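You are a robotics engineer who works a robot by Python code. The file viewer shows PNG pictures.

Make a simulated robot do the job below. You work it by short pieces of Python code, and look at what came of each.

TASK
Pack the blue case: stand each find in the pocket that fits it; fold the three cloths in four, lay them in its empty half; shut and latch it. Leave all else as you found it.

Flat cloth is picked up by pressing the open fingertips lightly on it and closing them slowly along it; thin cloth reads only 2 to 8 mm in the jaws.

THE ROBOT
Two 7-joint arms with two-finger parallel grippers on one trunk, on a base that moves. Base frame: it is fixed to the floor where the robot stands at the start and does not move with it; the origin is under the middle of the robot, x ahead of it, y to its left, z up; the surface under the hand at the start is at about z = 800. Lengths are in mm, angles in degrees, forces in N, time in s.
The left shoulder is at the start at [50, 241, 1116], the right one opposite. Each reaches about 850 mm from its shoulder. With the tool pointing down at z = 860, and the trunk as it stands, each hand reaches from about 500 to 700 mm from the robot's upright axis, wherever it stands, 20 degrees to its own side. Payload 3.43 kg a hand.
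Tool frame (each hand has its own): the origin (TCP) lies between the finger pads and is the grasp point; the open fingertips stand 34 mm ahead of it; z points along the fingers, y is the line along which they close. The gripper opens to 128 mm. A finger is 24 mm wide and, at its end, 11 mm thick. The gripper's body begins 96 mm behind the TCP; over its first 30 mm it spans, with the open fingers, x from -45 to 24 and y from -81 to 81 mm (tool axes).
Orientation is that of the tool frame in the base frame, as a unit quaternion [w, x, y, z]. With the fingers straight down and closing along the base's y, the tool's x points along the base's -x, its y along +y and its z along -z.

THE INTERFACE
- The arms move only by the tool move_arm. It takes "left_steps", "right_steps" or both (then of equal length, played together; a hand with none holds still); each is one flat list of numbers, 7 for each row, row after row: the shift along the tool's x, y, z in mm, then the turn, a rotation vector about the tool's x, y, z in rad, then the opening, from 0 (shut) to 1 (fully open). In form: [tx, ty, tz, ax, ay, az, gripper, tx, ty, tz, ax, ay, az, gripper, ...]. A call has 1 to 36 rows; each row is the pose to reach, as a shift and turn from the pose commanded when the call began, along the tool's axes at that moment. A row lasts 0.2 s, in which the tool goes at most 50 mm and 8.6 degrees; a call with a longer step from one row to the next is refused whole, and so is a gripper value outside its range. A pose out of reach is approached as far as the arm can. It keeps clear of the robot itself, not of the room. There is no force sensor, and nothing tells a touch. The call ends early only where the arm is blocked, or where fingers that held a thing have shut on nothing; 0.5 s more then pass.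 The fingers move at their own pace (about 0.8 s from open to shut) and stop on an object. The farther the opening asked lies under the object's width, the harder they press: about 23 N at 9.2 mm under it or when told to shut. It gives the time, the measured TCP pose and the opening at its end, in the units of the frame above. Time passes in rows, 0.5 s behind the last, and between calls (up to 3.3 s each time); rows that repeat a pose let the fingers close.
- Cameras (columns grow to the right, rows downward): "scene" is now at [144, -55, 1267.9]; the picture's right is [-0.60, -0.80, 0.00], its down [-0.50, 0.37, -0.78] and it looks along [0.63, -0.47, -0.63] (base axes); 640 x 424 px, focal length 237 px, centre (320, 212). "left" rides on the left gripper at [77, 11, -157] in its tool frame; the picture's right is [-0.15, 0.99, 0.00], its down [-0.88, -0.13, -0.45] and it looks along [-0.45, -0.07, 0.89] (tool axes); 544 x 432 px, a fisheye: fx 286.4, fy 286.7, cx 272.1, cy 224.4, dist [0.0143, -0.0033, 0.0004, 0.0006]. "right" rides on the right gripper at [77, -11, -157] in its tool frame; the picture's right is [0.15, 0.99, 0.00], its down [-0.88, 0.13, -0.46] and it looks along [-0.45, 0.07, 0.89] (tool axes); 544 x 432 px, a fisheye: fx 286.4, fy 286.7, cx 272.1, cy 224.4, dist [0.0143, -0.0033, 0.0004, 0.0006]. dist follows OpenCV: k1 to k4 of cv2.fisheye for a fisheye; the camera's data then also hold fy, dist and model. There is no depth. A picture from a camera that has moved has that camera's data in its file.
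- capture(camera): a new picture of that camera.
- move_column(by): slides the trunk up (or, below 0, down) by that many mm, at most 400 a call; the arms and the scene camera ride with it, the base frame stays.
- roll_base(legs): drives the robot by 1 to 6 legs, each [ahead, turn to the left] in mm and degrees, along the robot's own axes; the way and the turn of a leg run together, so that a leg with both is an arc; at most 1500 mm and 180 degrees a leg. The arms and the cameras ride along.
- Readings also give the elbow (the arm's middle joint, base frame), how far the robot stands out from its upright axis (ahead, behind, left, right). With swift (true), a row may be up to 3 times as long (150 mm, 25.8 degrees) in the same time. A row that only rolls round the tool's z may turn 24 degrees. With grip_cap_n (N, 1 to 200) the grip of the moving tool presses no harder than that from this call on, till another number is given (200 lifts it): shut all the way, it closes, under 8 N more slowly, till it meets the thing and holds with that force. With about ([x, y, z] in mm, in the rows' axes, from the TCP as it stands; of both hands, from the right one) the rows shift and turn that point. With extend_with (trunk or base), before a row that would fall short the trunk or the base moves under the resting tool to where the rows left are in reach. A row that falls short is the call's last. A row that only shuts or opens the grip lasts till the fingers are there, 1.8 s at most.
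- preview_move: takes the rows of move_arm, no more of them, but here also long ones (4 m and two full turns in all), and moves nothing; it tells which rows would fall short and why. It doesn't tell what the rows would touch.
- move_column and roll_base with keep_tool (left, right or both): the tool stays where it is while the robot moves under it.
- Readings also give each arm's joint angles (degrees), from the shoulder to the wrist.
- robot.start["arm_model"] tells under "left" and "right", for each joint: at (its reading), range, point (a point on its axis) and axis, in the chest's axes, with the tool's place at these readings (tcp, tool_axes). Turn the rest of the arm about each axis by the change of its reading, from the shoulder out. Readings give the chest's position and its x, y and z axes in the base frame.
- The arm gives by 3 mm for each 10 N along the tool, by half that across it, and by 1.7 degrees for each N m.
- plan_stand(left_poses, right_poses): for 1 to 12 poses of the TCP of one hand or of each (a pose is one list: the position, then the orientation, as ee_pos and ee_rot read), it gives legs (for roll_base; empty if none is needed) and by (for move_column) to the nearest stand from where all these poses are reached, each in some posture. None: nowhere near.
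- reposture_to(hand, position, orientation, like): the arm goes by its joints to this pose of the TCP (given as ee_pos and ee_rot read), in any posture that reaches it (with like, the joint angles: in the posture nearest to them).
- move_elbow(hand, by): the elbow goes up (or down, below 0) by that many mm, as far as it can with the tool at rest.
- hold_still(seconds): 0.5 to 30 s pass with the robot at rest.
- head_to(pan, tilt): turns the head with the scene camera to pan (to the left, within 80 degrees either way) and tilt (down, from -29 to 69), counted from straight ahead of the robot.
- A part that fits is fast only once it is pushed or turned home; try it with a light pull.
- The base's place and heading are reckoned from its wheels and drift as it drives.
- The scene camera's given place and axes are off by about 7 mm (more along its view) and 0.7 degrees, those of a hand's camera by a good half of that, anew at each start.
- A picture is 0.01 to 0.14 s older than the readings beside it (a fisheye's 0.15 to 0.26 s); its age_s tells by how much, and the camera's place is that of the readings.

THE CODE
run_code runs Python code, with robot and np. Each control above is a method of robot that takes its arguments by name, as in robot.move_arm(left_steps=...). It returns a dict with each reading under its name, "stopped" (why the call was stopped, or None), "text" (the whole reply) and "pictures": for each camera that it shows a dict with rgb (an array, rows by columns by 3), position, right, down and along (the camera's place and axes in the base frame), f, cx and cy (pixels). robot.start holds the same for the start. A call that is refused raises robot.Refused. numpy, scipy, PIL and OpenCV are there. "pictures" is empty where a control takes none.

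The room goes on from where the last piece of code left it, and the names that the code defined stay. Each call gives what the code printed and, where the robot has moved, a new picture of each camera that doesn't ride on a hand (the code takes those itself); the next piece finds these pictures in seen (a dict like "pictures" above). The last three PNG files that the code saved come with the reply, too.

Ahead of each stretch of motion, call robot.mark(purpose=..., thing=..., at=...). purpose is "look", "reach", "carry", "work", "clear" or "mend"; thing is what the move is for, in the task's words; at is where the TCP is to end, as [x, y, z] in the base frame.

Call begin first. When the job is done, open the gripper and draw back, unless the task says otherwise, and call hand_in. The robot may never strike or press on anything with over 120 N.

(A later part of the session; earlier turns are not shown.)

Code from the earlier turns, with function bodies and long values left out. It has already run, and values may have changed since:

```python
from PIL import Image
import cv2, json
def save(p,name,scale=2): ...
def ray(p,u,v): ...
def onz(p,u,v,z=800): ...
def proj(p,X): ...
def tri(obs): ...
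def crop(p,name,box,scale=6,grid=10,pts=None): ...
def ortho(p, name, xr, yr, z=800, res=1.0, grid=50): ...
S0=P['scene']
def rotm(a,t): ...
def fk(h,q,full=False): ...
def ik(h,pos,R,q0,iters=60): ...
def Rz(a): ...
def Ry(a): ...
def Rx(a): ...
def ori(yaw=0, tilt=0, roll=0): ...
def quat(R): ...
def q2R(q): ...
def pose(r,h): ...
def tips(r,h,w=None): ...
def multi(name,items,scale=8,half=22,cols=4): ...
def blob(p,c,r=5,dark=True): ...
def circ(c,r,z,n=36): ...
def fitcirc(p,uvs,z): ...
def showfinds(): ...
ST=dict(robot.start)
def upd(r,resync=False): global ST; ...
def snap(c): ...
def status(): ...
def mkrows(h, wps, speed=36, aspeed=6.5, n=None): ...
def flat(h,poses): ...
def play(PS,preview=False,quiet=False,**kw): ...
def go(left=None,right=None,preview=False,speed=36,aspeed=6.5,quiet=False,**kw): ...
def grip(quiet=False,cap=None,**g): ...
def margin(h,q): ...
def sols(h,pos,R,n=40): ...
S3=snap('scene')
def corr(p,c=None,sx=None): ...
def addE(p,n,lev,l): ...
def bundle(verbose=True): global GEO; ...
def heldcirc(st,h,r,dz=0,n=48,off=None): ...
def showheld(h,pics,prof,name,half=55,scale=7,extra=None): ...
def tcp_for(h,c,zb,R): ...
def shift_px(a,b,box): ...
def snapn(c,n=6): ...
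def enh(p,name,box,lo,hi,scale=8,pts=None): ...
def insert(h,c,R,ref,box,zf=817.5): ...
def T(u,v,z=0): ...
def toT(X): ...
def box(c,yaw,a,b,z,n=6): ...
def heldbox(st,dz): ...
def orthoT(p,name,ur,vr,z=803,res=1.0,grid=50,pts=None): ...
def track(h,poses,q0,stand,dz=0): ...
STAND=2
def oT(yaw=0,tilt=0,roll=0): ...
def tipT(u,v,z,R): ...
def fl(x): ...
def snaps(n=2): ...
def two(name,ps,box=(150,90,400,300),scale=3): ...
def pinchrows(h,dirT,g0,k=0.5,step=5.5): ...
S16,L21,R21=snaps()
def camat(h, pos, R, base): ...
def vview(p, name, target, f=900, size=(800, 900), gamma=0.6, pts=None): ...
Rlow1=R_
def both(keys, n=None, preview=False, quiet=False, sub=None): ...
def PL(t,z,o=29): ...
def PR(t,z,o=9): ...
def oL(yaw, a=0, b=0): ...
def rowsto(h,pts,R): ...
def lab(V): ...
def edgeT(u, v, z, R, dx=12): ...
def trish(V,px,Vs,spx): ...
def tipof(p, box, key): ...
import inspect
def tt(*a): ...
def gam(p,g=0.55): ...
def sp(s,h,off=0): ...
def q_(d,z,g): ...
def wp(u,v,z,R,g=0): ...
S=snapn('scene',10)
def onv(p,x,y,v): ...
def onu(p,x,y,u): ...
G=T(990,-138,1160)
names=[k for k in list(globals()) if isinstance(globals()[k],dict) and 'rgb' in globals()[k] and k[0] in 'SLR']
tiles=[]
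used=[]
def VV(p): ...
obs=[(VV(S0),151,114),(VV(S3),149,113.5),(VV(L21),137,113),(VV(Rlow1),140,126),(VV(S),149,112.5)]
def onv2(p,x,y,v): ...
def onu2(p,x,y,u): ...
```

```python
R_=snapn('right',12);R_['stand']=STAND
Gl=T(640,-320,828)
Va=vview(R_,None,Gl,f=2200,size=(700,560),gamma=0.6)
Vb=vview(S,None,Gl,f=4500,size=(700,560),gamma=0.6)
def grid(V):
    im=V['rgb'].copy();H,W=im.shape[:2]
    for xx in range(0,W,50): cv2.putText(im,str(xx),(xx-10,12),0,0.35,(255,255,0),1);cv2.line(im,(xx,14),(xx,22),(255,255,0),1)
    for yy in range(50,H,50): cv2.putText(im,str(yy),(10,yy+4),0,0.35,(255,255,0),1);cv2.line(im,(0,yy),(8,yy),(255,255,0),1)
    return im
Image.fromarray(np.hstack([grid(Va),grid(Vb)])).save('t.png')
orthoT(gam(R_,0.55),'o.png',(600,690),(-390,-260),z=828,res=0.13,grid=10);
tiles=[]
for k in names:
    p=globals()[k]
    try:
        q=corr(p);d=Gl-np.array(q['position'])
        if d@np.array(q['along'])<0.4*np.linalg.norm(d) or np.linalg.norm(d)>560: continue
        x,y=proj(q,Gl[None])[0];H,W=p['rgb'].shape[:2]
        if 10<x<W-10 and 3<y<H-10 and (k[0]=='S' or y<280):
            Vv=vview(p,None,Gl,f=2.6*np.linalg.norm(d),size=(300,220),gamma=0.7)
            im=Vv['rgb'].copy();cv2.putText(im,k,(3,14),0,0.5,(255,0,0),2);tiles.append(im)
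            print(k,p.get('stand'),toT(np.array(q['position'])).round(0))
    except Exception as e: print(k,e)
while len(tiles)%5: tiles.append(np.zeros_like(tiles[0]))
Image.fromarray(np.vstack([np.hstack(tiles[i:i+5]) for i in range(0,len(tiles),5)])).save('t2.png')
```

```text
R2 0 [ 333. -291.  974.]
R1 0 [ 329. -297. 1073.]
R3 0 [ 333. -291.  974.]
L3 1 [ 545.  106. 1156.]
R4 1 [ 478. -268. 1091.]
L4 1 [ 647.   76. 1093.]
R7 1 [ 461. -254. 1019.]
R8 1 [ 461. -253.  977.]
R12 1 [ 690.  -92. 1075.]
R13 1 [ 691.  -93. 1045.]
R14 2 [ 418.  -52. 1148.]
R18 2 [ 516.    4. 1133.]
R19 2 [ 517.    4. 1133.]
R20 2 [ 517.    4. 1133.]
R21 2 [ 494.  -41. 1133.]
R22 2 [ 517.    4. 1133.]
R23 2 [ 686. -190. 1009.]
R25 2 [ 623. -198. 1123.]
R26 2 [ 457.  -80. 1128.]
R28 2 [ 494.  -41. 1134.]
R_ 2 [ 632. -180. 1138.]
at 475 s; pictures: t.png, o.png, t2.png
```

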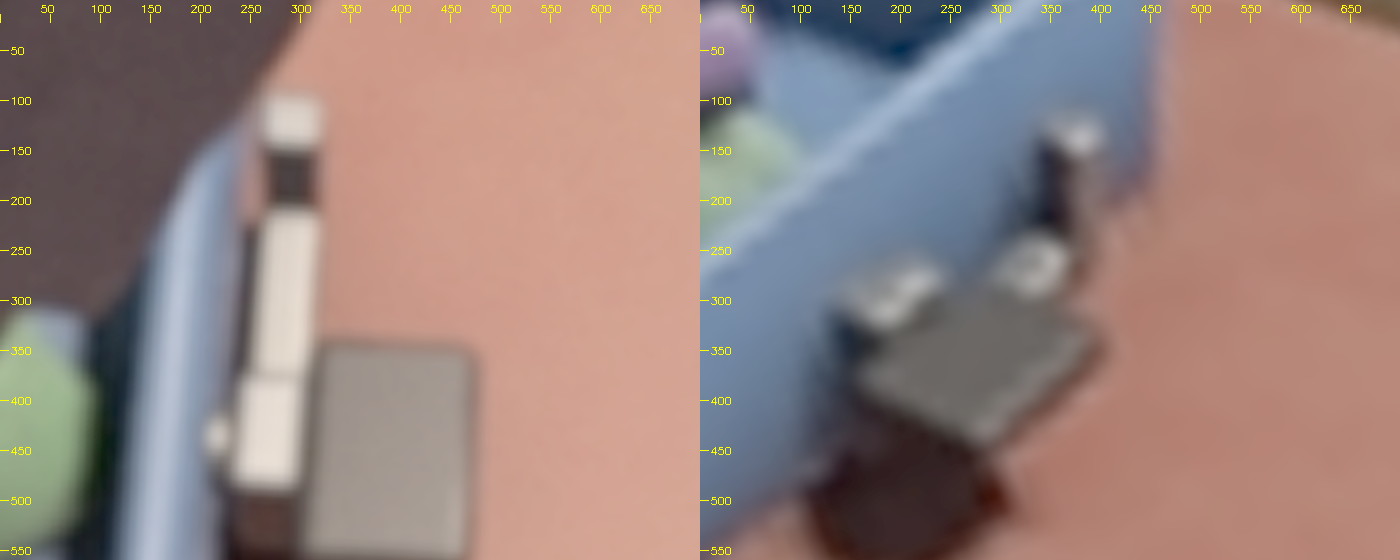

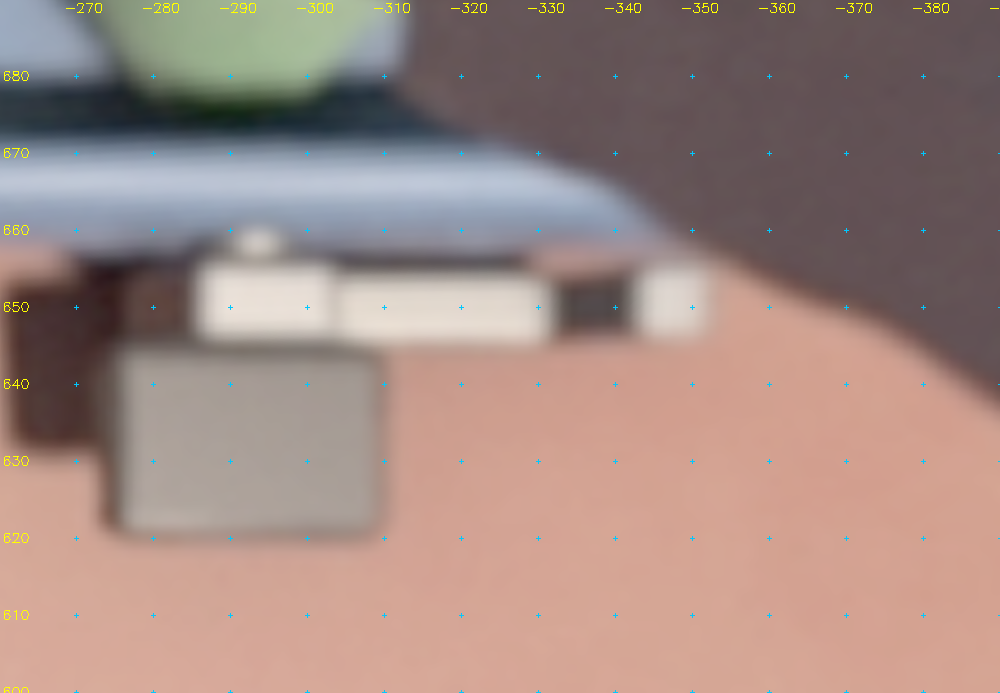

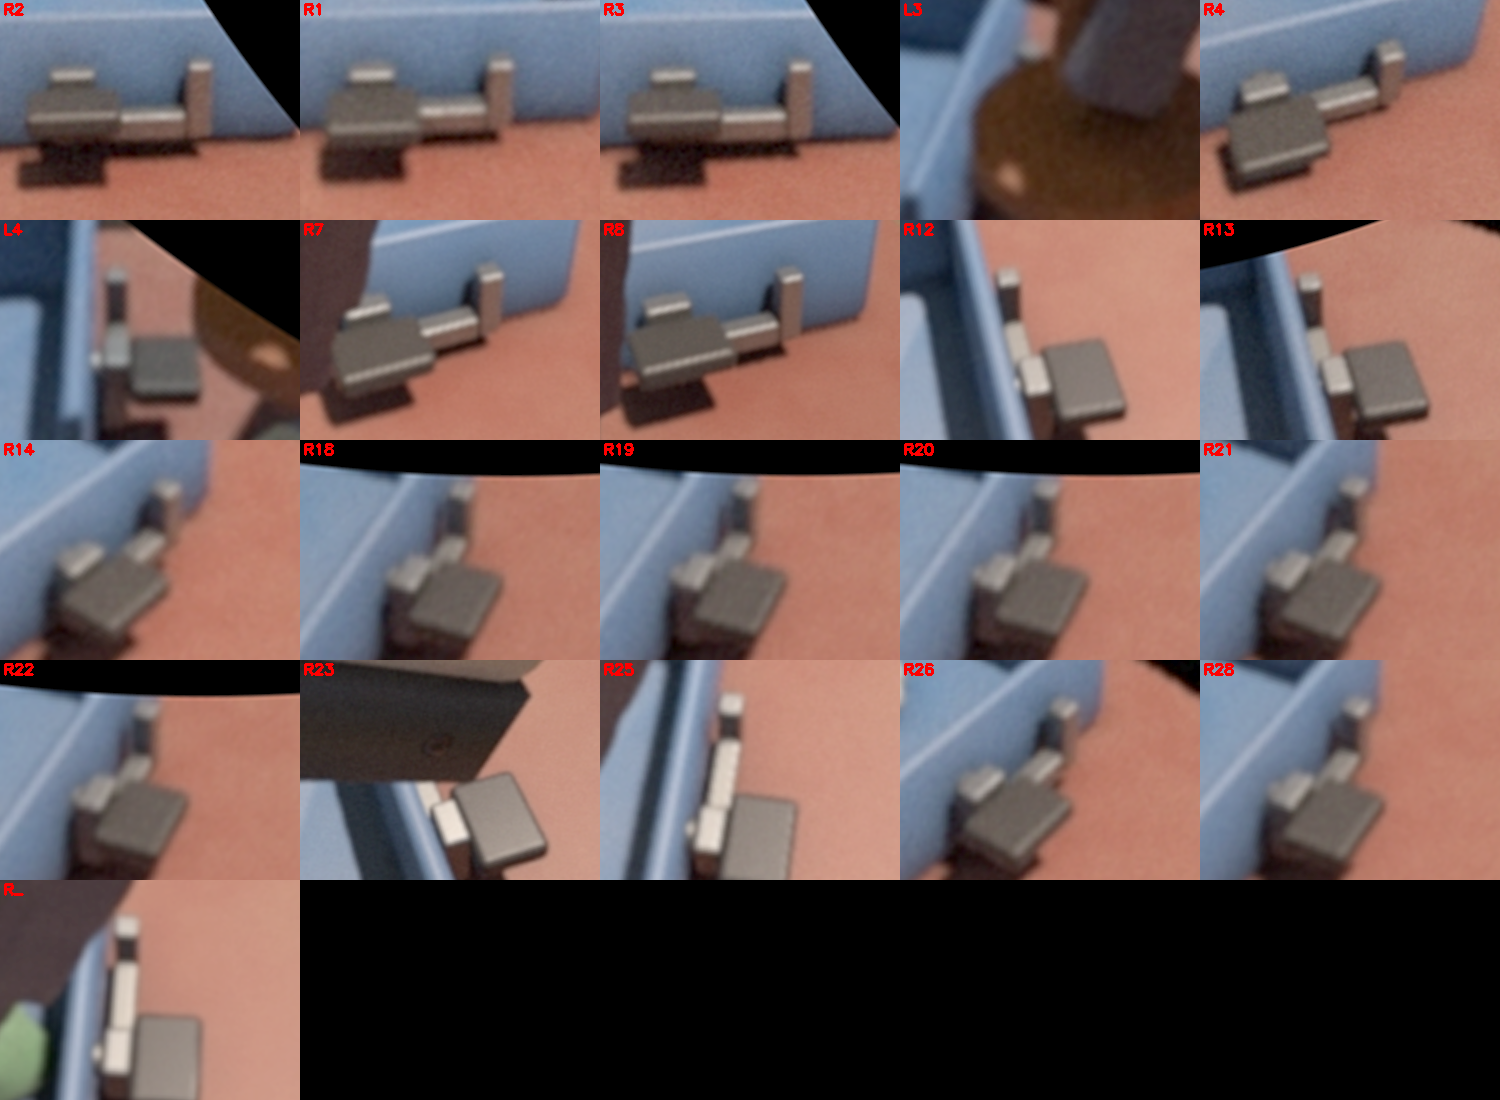

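```python
HG=np.array([932.,860.]);BAR=np.array([1005.,-142.,1155.])
def barpose(B,pitch,dep=12,up=0):
    R=oL(-90,90-pitch);zt=np.array([np.cos(np.radians(pitch)),0,-np.sin(np.radians(pitch))]);yt=np.array([np.sin(np.radians(pitch)),0,np.cos(np.radians(pitch))])
    t=np.array(B)+dep*zt+up*yt;return tipT(*t,R),R
def arc(BAR,phi):
    r=np.hypot(BAR[0]-HG[0],BAR[2]-HG[1]);return np.array([HG[0]-r*np.cos(np.radians(phi)),BAR[1],HG[1]+r*np.sin(np.radians(phi))])
phi0=np.degrees(np.arctan2(BAR[2]-HG[1],HG[0]-BAR[0]));print(phi0)
Wa=[wp(790,-205,1085,oL(-90,42),40),(*barpose(BAR,22,-62,2),26)]
Wfull=Wa+[(*barpose(BAR,22,12,0),26)]+[(*barpose(arc(BAR,ph),22+(phi0-ph)/(phi0-5.6)*36),26) for ph in np.linspace(phi0,5.6,10)[1:]]
r=go(right=Wfull,preview=True)
print(robot.start['arm_model']['right'] if False else [j['range'] for j in robot.start['arm_model']['right']['joints']] if 'joints' in robot.start['arm_model']['right'] else robot.start['arm_model']['right'].keys())
```

```text
103.89906309275081
26 rows; every row is in reach
dict_keys(['at', 'range', 'point', 'axis', 'slides', 'tcp', 'tool_axes'])
at 475 s; pictures: scene
```

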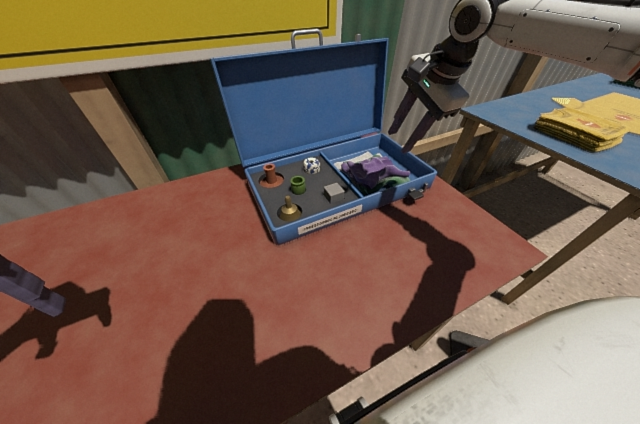

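```python
Spacked=S;Rpacked=R_
robot.mark(purpose='reach',thing='lid handle of the blue case',at=fl(barpose(BAR,22,12)[0]))
r=go(right=Wa,speed=36)
S,L,R_=snaps(6)
save(gam(R_,0.7),'r.png')
save(S,'s.png')
```

```text
left [664.8 365.9 972.9] err [ 0.39  0.55 -1.1 ] ang 0.3 w 75.0 q [127.4, 56.1, -119.3, 109.2, 109.7, -86.4, 48.5] elb [491.0, 611.0, 1221.0]
right [ 881.8 -290.9 1193.3] err [1.07 0.46 0.48] ang 0.2 w 25.6 q [120.9, 41.3, -112.2, 68.6, 75.0, -36.7, 129.6] elb [373.0, -304.0, 1235.0]
t 476.9 base [194.9, 172.6, -11.0] chest [196.4, 170.3, 1115.4] stopped None
at 477 s; pictures: scene, r.png, s.png
```

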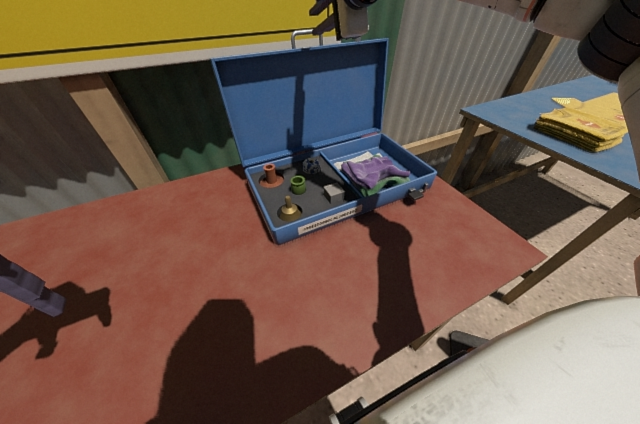

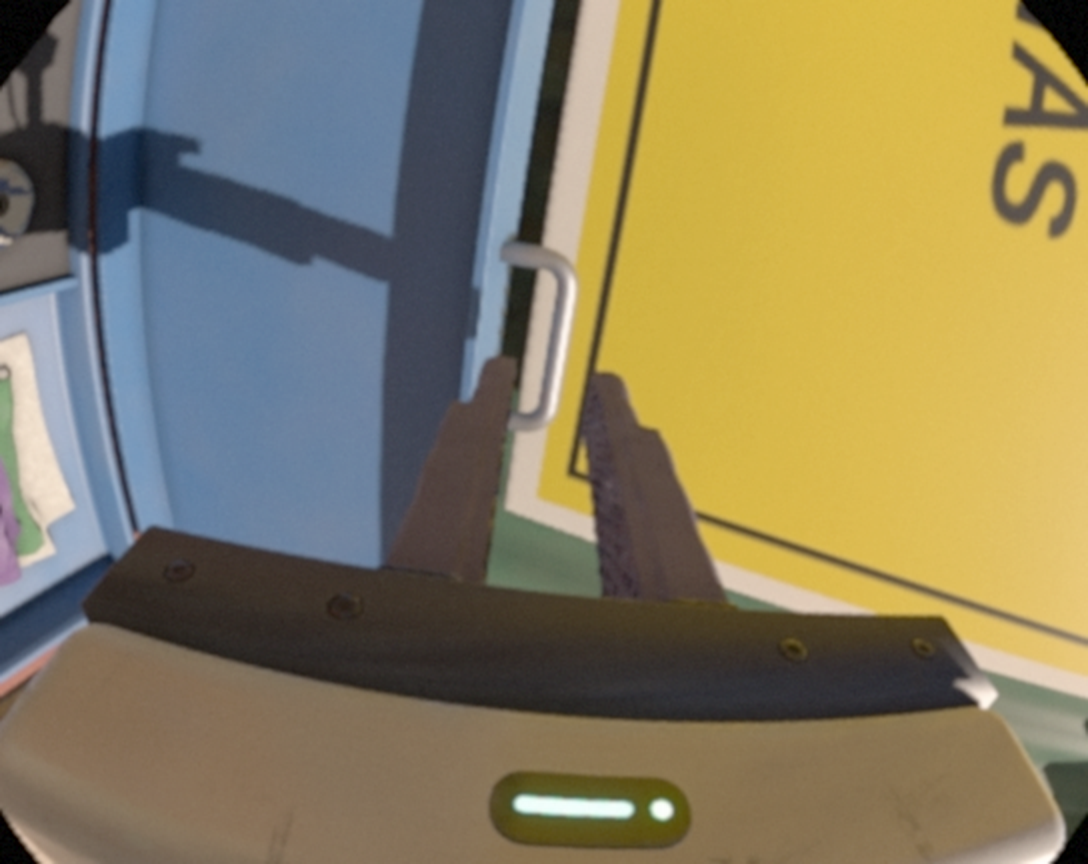

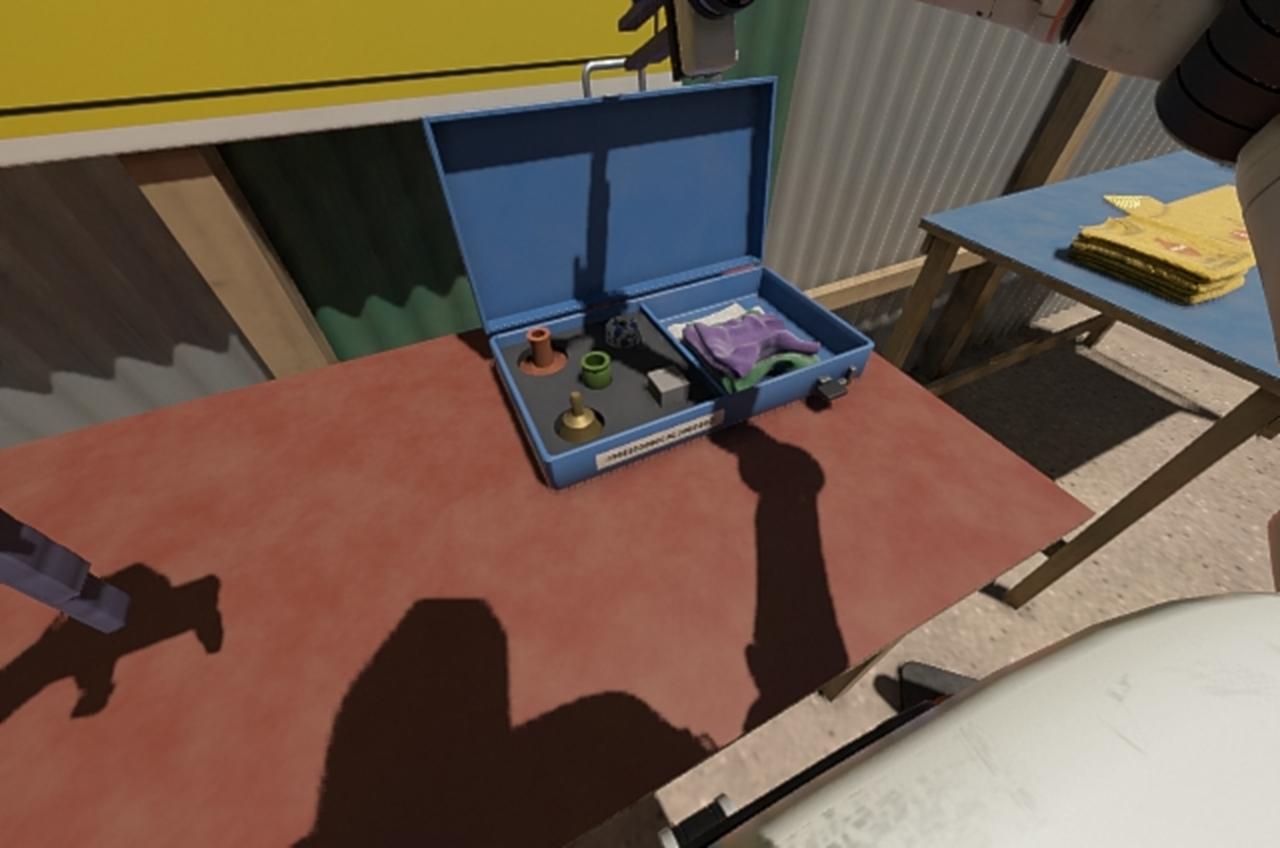

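```python
crop(gam(R_,0.9),'c.png',(230,105,320,230),scale=8,grid=5)
Sp=Spacked
tt((Sp,293.5,33.5),(R_,284,133))
tt((Sp,319.3,31),(R_,273.5,209))
tt((Sp,306.5,31),(R_,280.5,172),(VV(Rlow1),140,126),(VV(L21),137,113))
print('foot',onu2(R_,254,125,1001))
print('rim',[onu2(R_,x,y,971) for x,y in((241,130),(236,160),(256,20))])
q=corr(R_);print(toT(np.array(q['position'])))
```

```text
[1027.8 -111.1 1145.8] [12.1, 12.1]
[1154.4 -249.3 1116. ] [7.2, 7.2]
[1006.4 -142.4 1154.2] [12.4, 12.3, 0.5, 2.9]
foot [1001.  -100.5 1134.3]
rim [array([ 971. , -102. , 1137.5]), array([ 971. , -126.9, 1136.1]), array([ 971. ,  -14.7, 1137.3])]
[ 770.33  -67.84 1240.08]
at 477 s; pictures: c.png
```

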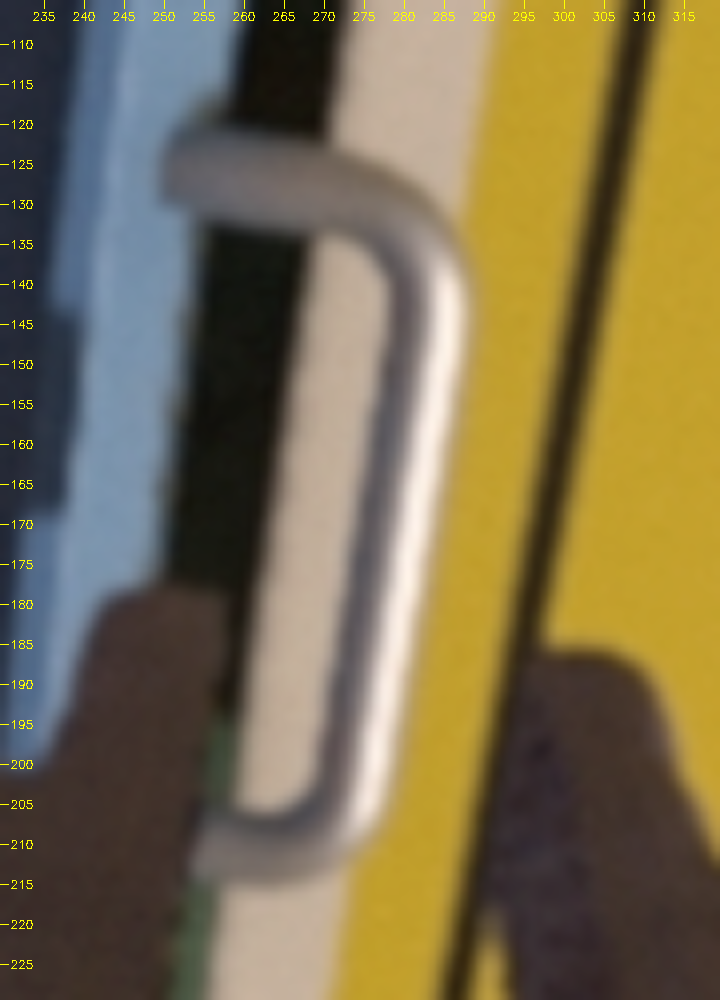

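```python
for u in(990,1000,1010,1020,1030):
    a=[onu2(R_,x,y,u) for x,y in((279.3,172),(265,127.5),(262,210.5))]
    b=[onu2(Sp,x,y,u) for x,y in((306.5,31),(292.5,41),(320.7,39))]
    print(u,'R bar',a[0],'posts',a[1][1],a[2][1],round(a[1][1]-a[2][1],1),'| S bar',b[0],'posts',b[1][1],b[2][1],round(b[1][1]-b[2][1],1))
# fingertip check: where the model puts the inner tip edges
p,Rm=pose(ST,'right');q=corr(R_)
pts=[p+34*Rm[:,2]+s*12.8*Rm[:,1]+12*Rm[:,0] for s in(1,-1)]
print(proj(q,np.array(pts)))
# hinge gap line and lid's inner lines
print('hinge gap',[onu2(R_,x,y,932) for x,y in((46,110),(52,190),(62,250),(50,40))])
print(R_.get('age_s'))
```

```text
990 R bar [ 990.  -133.7 1167.8] posts -99.3 -172.5 73.2 | S bar [ 990.  -137.8 1158.6] posts -98.4 -177.8 79.4
1000 R bar [1000.  -136.7 1164.5] posts -100.8 -177.2 76.4 | S bar [1000.  -142.3 1157.1] posts -102.2 -182.7 80.5
1010 R bar [1010.  -139.7 1161.2] posts -102.2 -182.0 79.8 | S bar [1010.  -146.7 1155.5] posts -106.0 -187.7 81.7
1020 R bar [1020.  -142.7 1157.9] posts -103.6 -186.8 83.2 | S bar [1020.  -151.1 1153.9] posts -109.9 -192.7 82.8
1030 R bar [1030.  -145.7 1154.6] posts -105.1 -191.5 86.4 | S bar [1030.  -155.5 1152.4] posts -113.7 -197.7 84.0
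[[295.17 185.19]
 [258.53 179.97]]
hinge gap [array([932. , -97.9, 889.6]), array([ 932. , -200.8,  886.3]), array([ 932. , -294.8,  879.7]), array([932. , -14.8, 895.2])]
0.207
at 477 s; pictures: none, as the robot has not moved
```

```python
def overlay(p,lines,name,scale=2,g=0.7):
    im=cv2.resize(gam(p,g)['rgb'],None,fx=scale,fy=scale,interpolation=cv2.INTER_CUBIC).copy();q=corr(p)
    for a,b in lines:
        P=np.array([T(*(np.array(a)+(np.array(b)-np.array(a))*t)) for t in np.linspace(0,1,40)])
        for x,y in proj(q,P):
            if np.isfinite(x) and abs(x)<2000 and abs(y)<2000: cv2.circle(im,(int((x+0.5)*scale),int((y+0.5)*scale)),1,(255,0,0),-1)
    Image.fromarray(im).save(name)
ln=[((930,108,858),(930,-385,858)),((922,-143,806),(922,-378,806)),((671,-139,858),(922,-139,858)),((663,-385,858),(930,-385,858)),((971,108,1128),(971,-385,1128)),((1005,-102,1155),(1005,-182,1155)),((932,-385,860),(971,-385,1128)),((663,108,858),(663,-385,858)),((663,108,858),(930,108,858)),((932,108,860),(971,108,1128))]
overlay(R_,ln,'r.png');overlay(Rpacked,ln,'r2.png');overlay(S,ln,'s.png')
```

```text
at 477 s; pictures: r.png, r2.png, s.png
```

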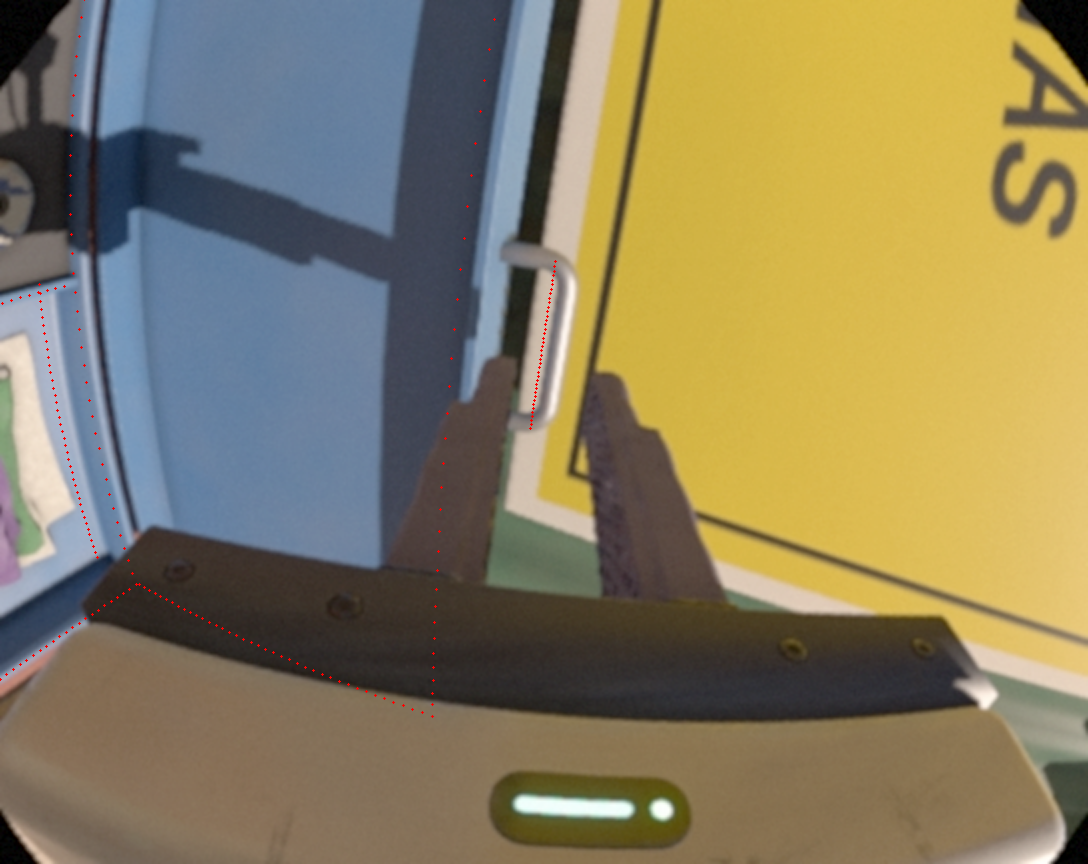

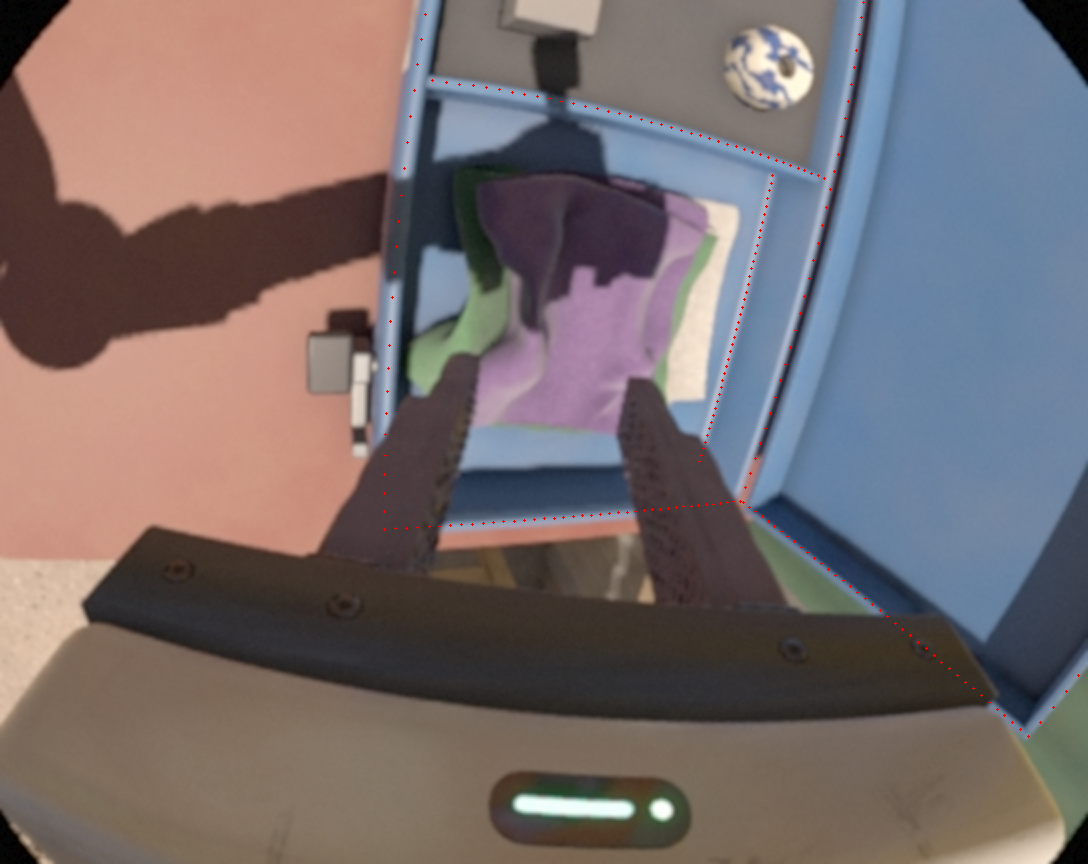

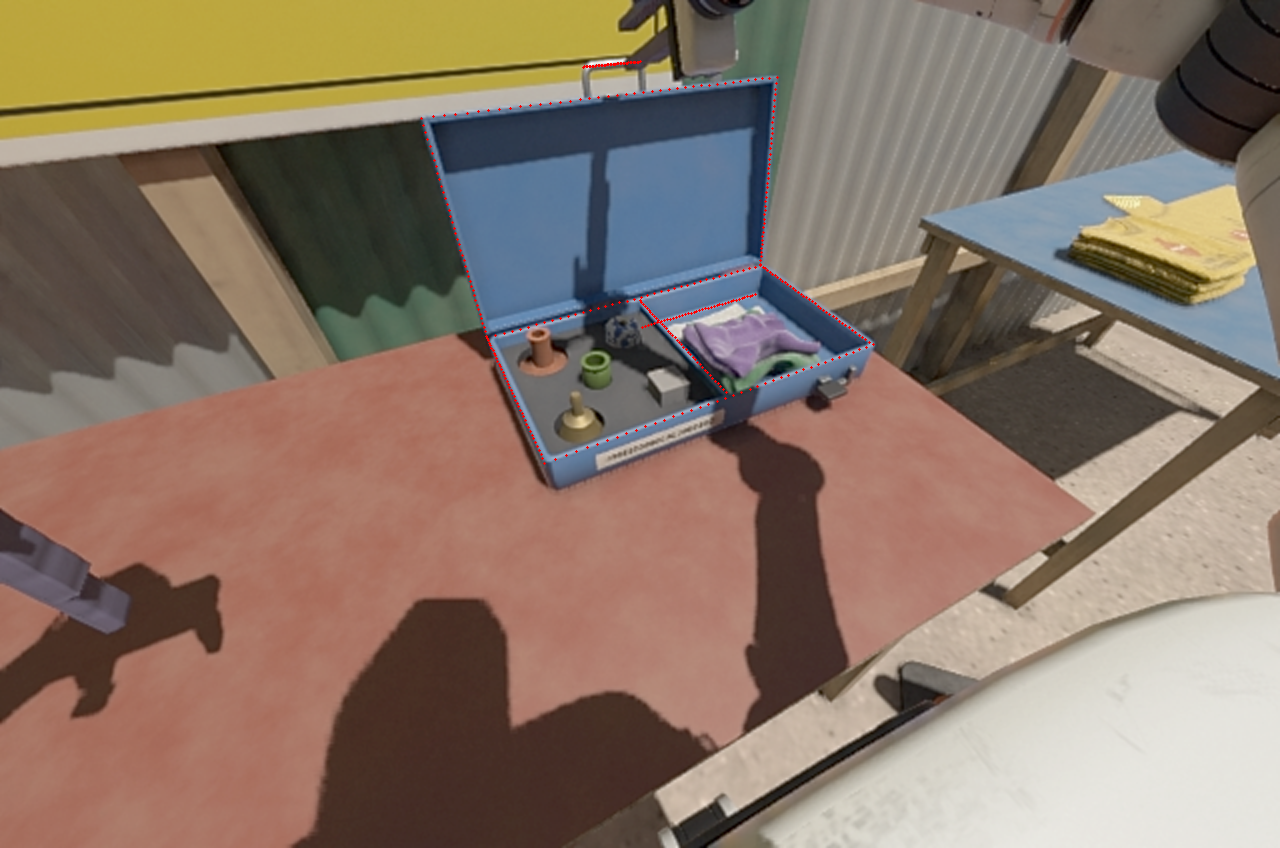

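```python
r=robot.hold_still(seconds=0.5);upd(r)
S,L,R_=snaps(6)
overlay(R_,ln,'r.png')
crop(gam(R_,0.9),'c.png',(225,105,315,230),scale=8,grid=5)
status()
```

```text
left [664.7 365.9 972.9] err [ 0.29  0.55 -1.1 ] ang 0.3 w 75.0 q [127.4, 56.1, -119.3, 109.2, 109.7, -86.4, 48.5] elb [491.0, 611.0, 1221.0]
right [ 881.3 -291.3 1192.8] err [ 0.57  0.06 -0.02] ang 0.2 w 25.6 q [120.9, 41.5, -112.3, 68.8, 74.7, -36.7, 129.7] elb [372.0, -305.0, 1235.0]
t 477.4 base [194.9, 172.5, -11.0] chest [196.3, 170.2, 1115.4] stopped None
at 477 s; pictures: scene, r.png, c.png
```

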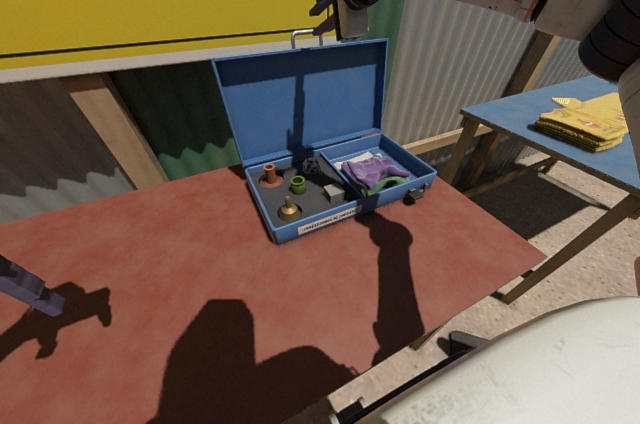

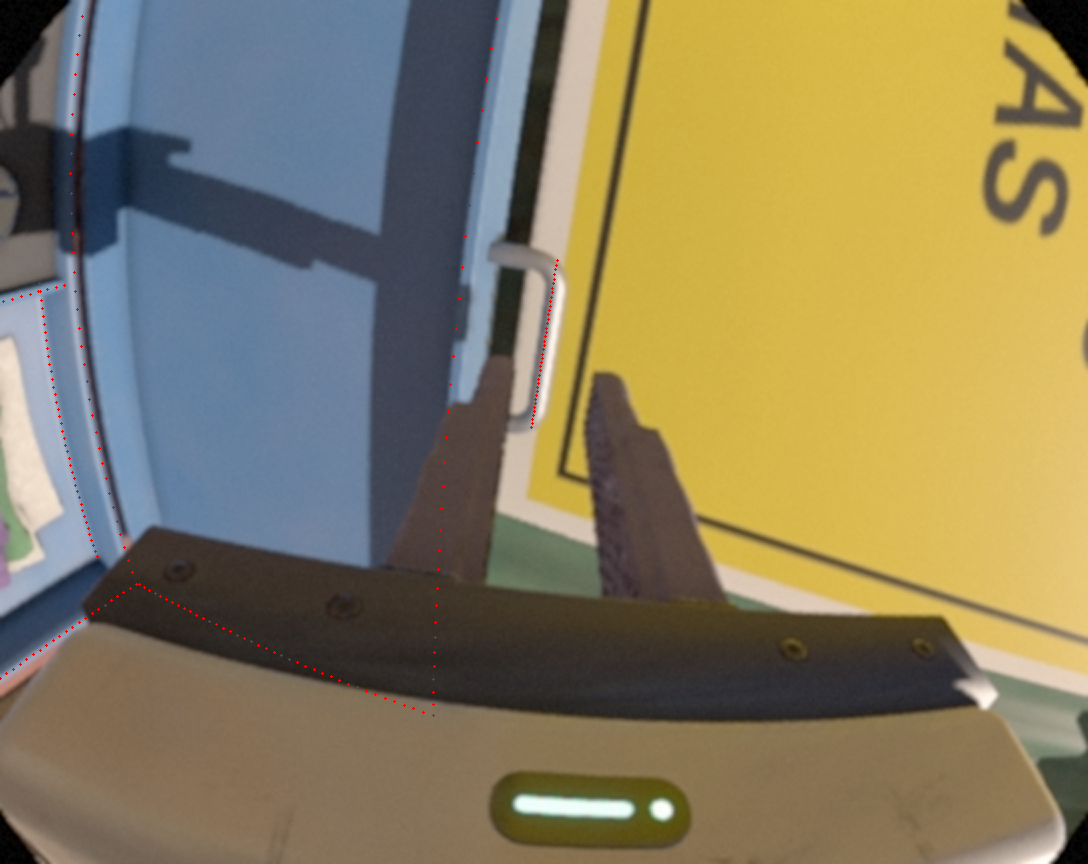

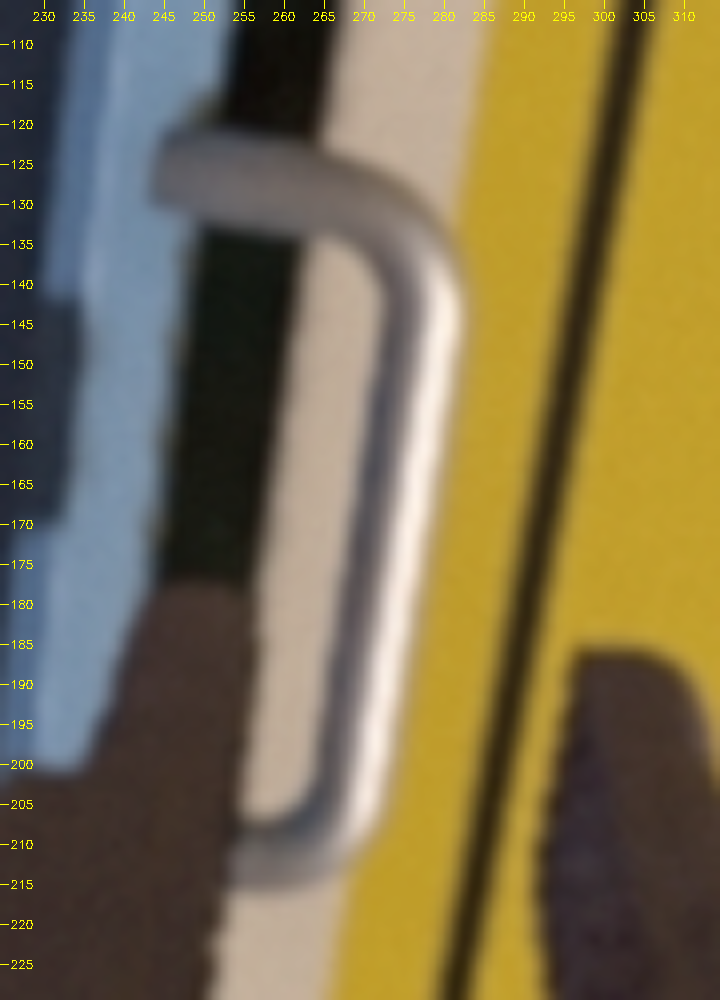

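```python
for u in(1000,1005,1010,1015):
    a=[onu2(R_,x,y,u) for x,y in((273.3,172),(259,127.7),(257,211.5),(247,125.5))]
    print(u,'R bar',a[0],'posts',a[1][1],a[2][1],round(a[1][1]-a[2][1],1),'foot',a[3])
tt((Sp,306.5,31),(R_,273.5,171),(VV(Rlow1),140,126),(VV(L21),137,113),(VV(S3),149,113.5))
print('rim',onu2(R_,236,135,971),'outer edge',[onu2(R_,249,140,u) for u in(1025,1035,1045)])
```

```text
1000 R bar [1000.  -138.8 1158.4] posts -102.6 -180.5 77.9 foot [1000.  -102.6 1127.4]
1005 R bar [1005.  -140.3 1156.6] posts -103.3 -183.0 79.7 foot [1005.  -103.3 1125. ]
1010 R bar [1010.  -141.9 1154.9] posts -104.1 -185.4 81.3 foot [1010.  -104.1 1122.5]
1015 R bar [1015.  -143.4 1153.1] posts -104.8 -187.8 83.0 foot [1015.  -104.8 1120.1]
[1003.8 -141.  1153.3] [11.2, 6.9, 0.6, 3.3, 2.4]
rim [ 971.  -107.4 1132.9] outer edge [array([1025. , -120.3, 1119.4]), array([1035. , -122.3, 1114.7]), array([1045. , -124.3, 1110. ])]
at 477 s; pictures: none, as the robot has not moved
```

```python
HG=np.array([934.,858.]);BAR=np.array([1006.,-142.,1156.])
phi0=np.degrees(np.arctan2(BAR[2]-HG[1],HG[0]-BAR[0]));print(phi0)
rows=[(*barpose(BAR,22,d,u_),g) for d,u_,g in[(-42,2,25),(-22,1.5,24),(-4,1.5,24),(8,1.5,24),(13,1.5,24),(13,0.7,14),(13,0,0),(13,0,0)]]
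r=play({'right':rows})
r=robot.hold_still(seconds=0.5);upd(r)
S,L,R_=snaps(4)
save(gam(R_,0.7),'r.png')
```

```text
103.58296352983672
left [664.8 365.9 972.9] err [ 0.39  0.55 -1.1 ] ang 0.3 w 75.0 q [127.4, 56.1, -119.3, 109.1, 109.7, -86.4, 48.5] elb [491.0, 611.0, 1221.0]
right [ 949.9 -303.1 1162.8] err [ 0.34 -0.22 -1.07] ang 0.9 w 9.8 q [109.0, 28.3, -105.2, 41.8, 86.5, -32.3, 111.2] elb [438.0, -255.0, 1202.0]
t 480.0 base [194.9, 172.6, -11.0] chest [196.4, 170.2, 1115.4] stopped None
at 481 s; pictures: scene, r.png
```

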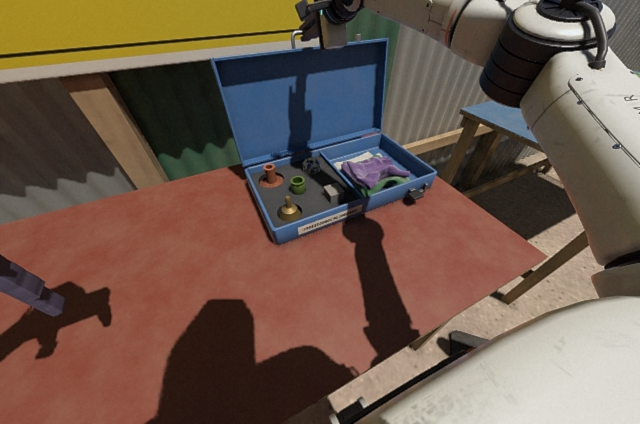

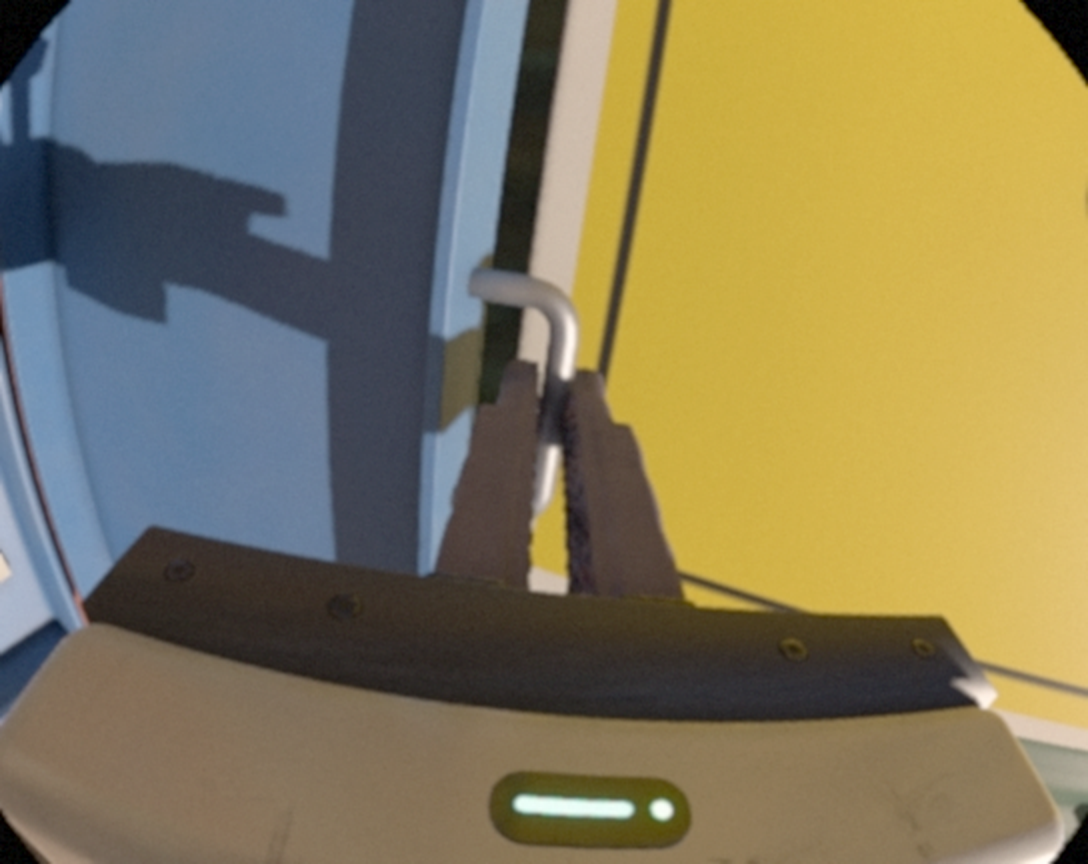

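```python
p,Rm=pose(ST,'right');Bm=toT(p+21*Rm[:,2]);print('bar from pose',Bm)
BAR=np.array([Bm[0],-142.,Bm[2]])
phi0=np.degrees(np.arctan2(BAR[2]-HG[1],HG[0]-BAR[0]));PHE=5.9
def pit(ph): 
    t=(phi0-ph)/(phi0-PHE);return 22+36*t**1.3
robot.mark(purpose='work',thing='lid of the blue case',at=fl(barpose(arc(BAR,PHE),58,13)[0]))
phs=[phi0-1.5,phi0-4.5]+list(np.linspace(phi0-9,62,8))
r=play({'right':[(*barpose(arc(BAR,ph),pit(ph),13),0) for ph in phs]})
S,L,R_=snaps(3)
save(gam(R_,0.7),'r.png')
```

```text
bar from pose [1006.35 -142.16 1154.89]
left [664.4 366.4 973. ] err [-0.01  1.05 -1.  ] ang 0.3 w 75.0 q [127.4, 56.1, -119.3, 109.1, 109.7, -86.4, 48.5] elb [491.0, 611.0, 1221.0]
right [ 738.1 -266.3 1143.4] err [-0.97  1.35  3.88] ang 1.1 w 9.8 q [133.3, 61.1, -116.1, 103.4, 73.3, -54.0, 138.5] elb [273.0, -358.0, 1223.0]
t 482.9 base [194.9, 172.6, -11.0] chest [195.9, 170.7, 1115.6] stopped None
at 483 s; pictures: scene, r.png
```

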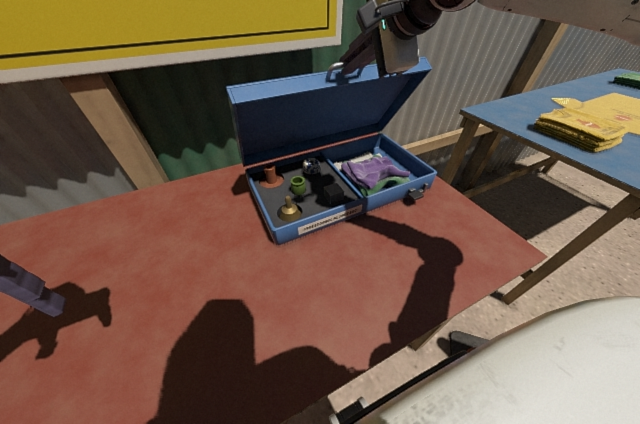

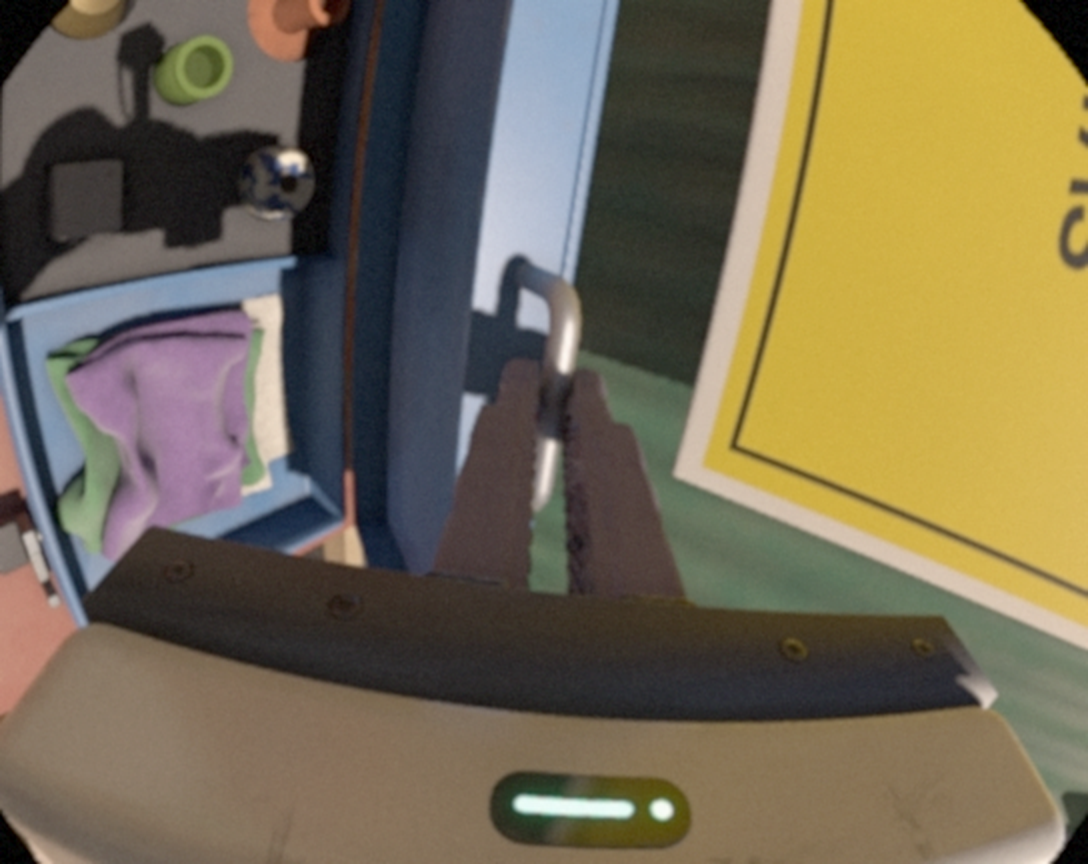

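```python
r=robot.hold_still(seconds=0.5);upd(r);status()
S,L,R_=snaps(6)
p,Rm=pose(ST,'right');Bn=toT(p+21*Rm[:,2]);print('nominal bar',Bn)
def lidpt(al,no,v,th):
    t=np.radians(th);return (HG[0]-al*np.cos(t)+no*np.sin(t),v,HG[1]+al*np.sin(t)+no*np.cos(t))
th=np.degrees(np.arctan2(Bn[2]-HG[1],HG[0]-Bn[0]))-5.9;print(th)
def lidlines(th): return [(lidpt(273,0,108,th),lidpt(273,0,-385,th)),(lidpt(273,62,108,th),lidpt(273,62,-385,th)),(lidpt(304,31.5,-103,th),lidpt(304,31.5,-183,th)),(lidpt(273,31.5,-103,th),lidpt(304,31.5,-103,th)),(lidpt(273,31.5,-183,th),lidpt(304,31.5,-183,th)),(lidpt(0,0,108,th),lidpt(273,0,108,th)),(lidpt(0,0,-385,th),lidpt(273,0,-385,th))]
base=[ln[i] for i in(0,1,2,3,7,8)]
overlay(R_,base+lidlines(th),'r.png');overlay(S,base+lidlines(th),'s.png',scale=4)
im=Image.open('s.png').crop((850,150,1800,1000));im.save('s.png')
crop(gam(R_,0.8),'c.png',(230,115,330,270),scale=6,grid=5,pts=proj(corr(R_),np.array([p+d*Rm[:,2]+x*Rm[:,0] for d in(21,) for x in(-40,-12,12,40)])))
```

```text
left [664.3 366.3 973. ] err [-0.11  0.95 -1.  ] ang 0.3 w 75.0 q [127.4, 56.1, -119.4, 109.2, 109.7, -86.4, 48.5] elb [491.0, 611.0, 1221.0]
right [ 738.  -266.2 1143.4] err [-1.07  1.45  3.88] ang 1.0 w 9.6 q [133.3, 61.0, -116.1, 103.3, 73.4, -54.1, 138.4] elb [273.0, -358.0, 1223.0]
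t 483.4 base [194.9, 172.6, -11.0] chest [195.9, 170.7, 1115.5] stopped None
nominal bar [ 789.42 -140.67 1131.96]
56.27755790090697
at 483 s; pictures: scene, r.png, s.png, c.png
```

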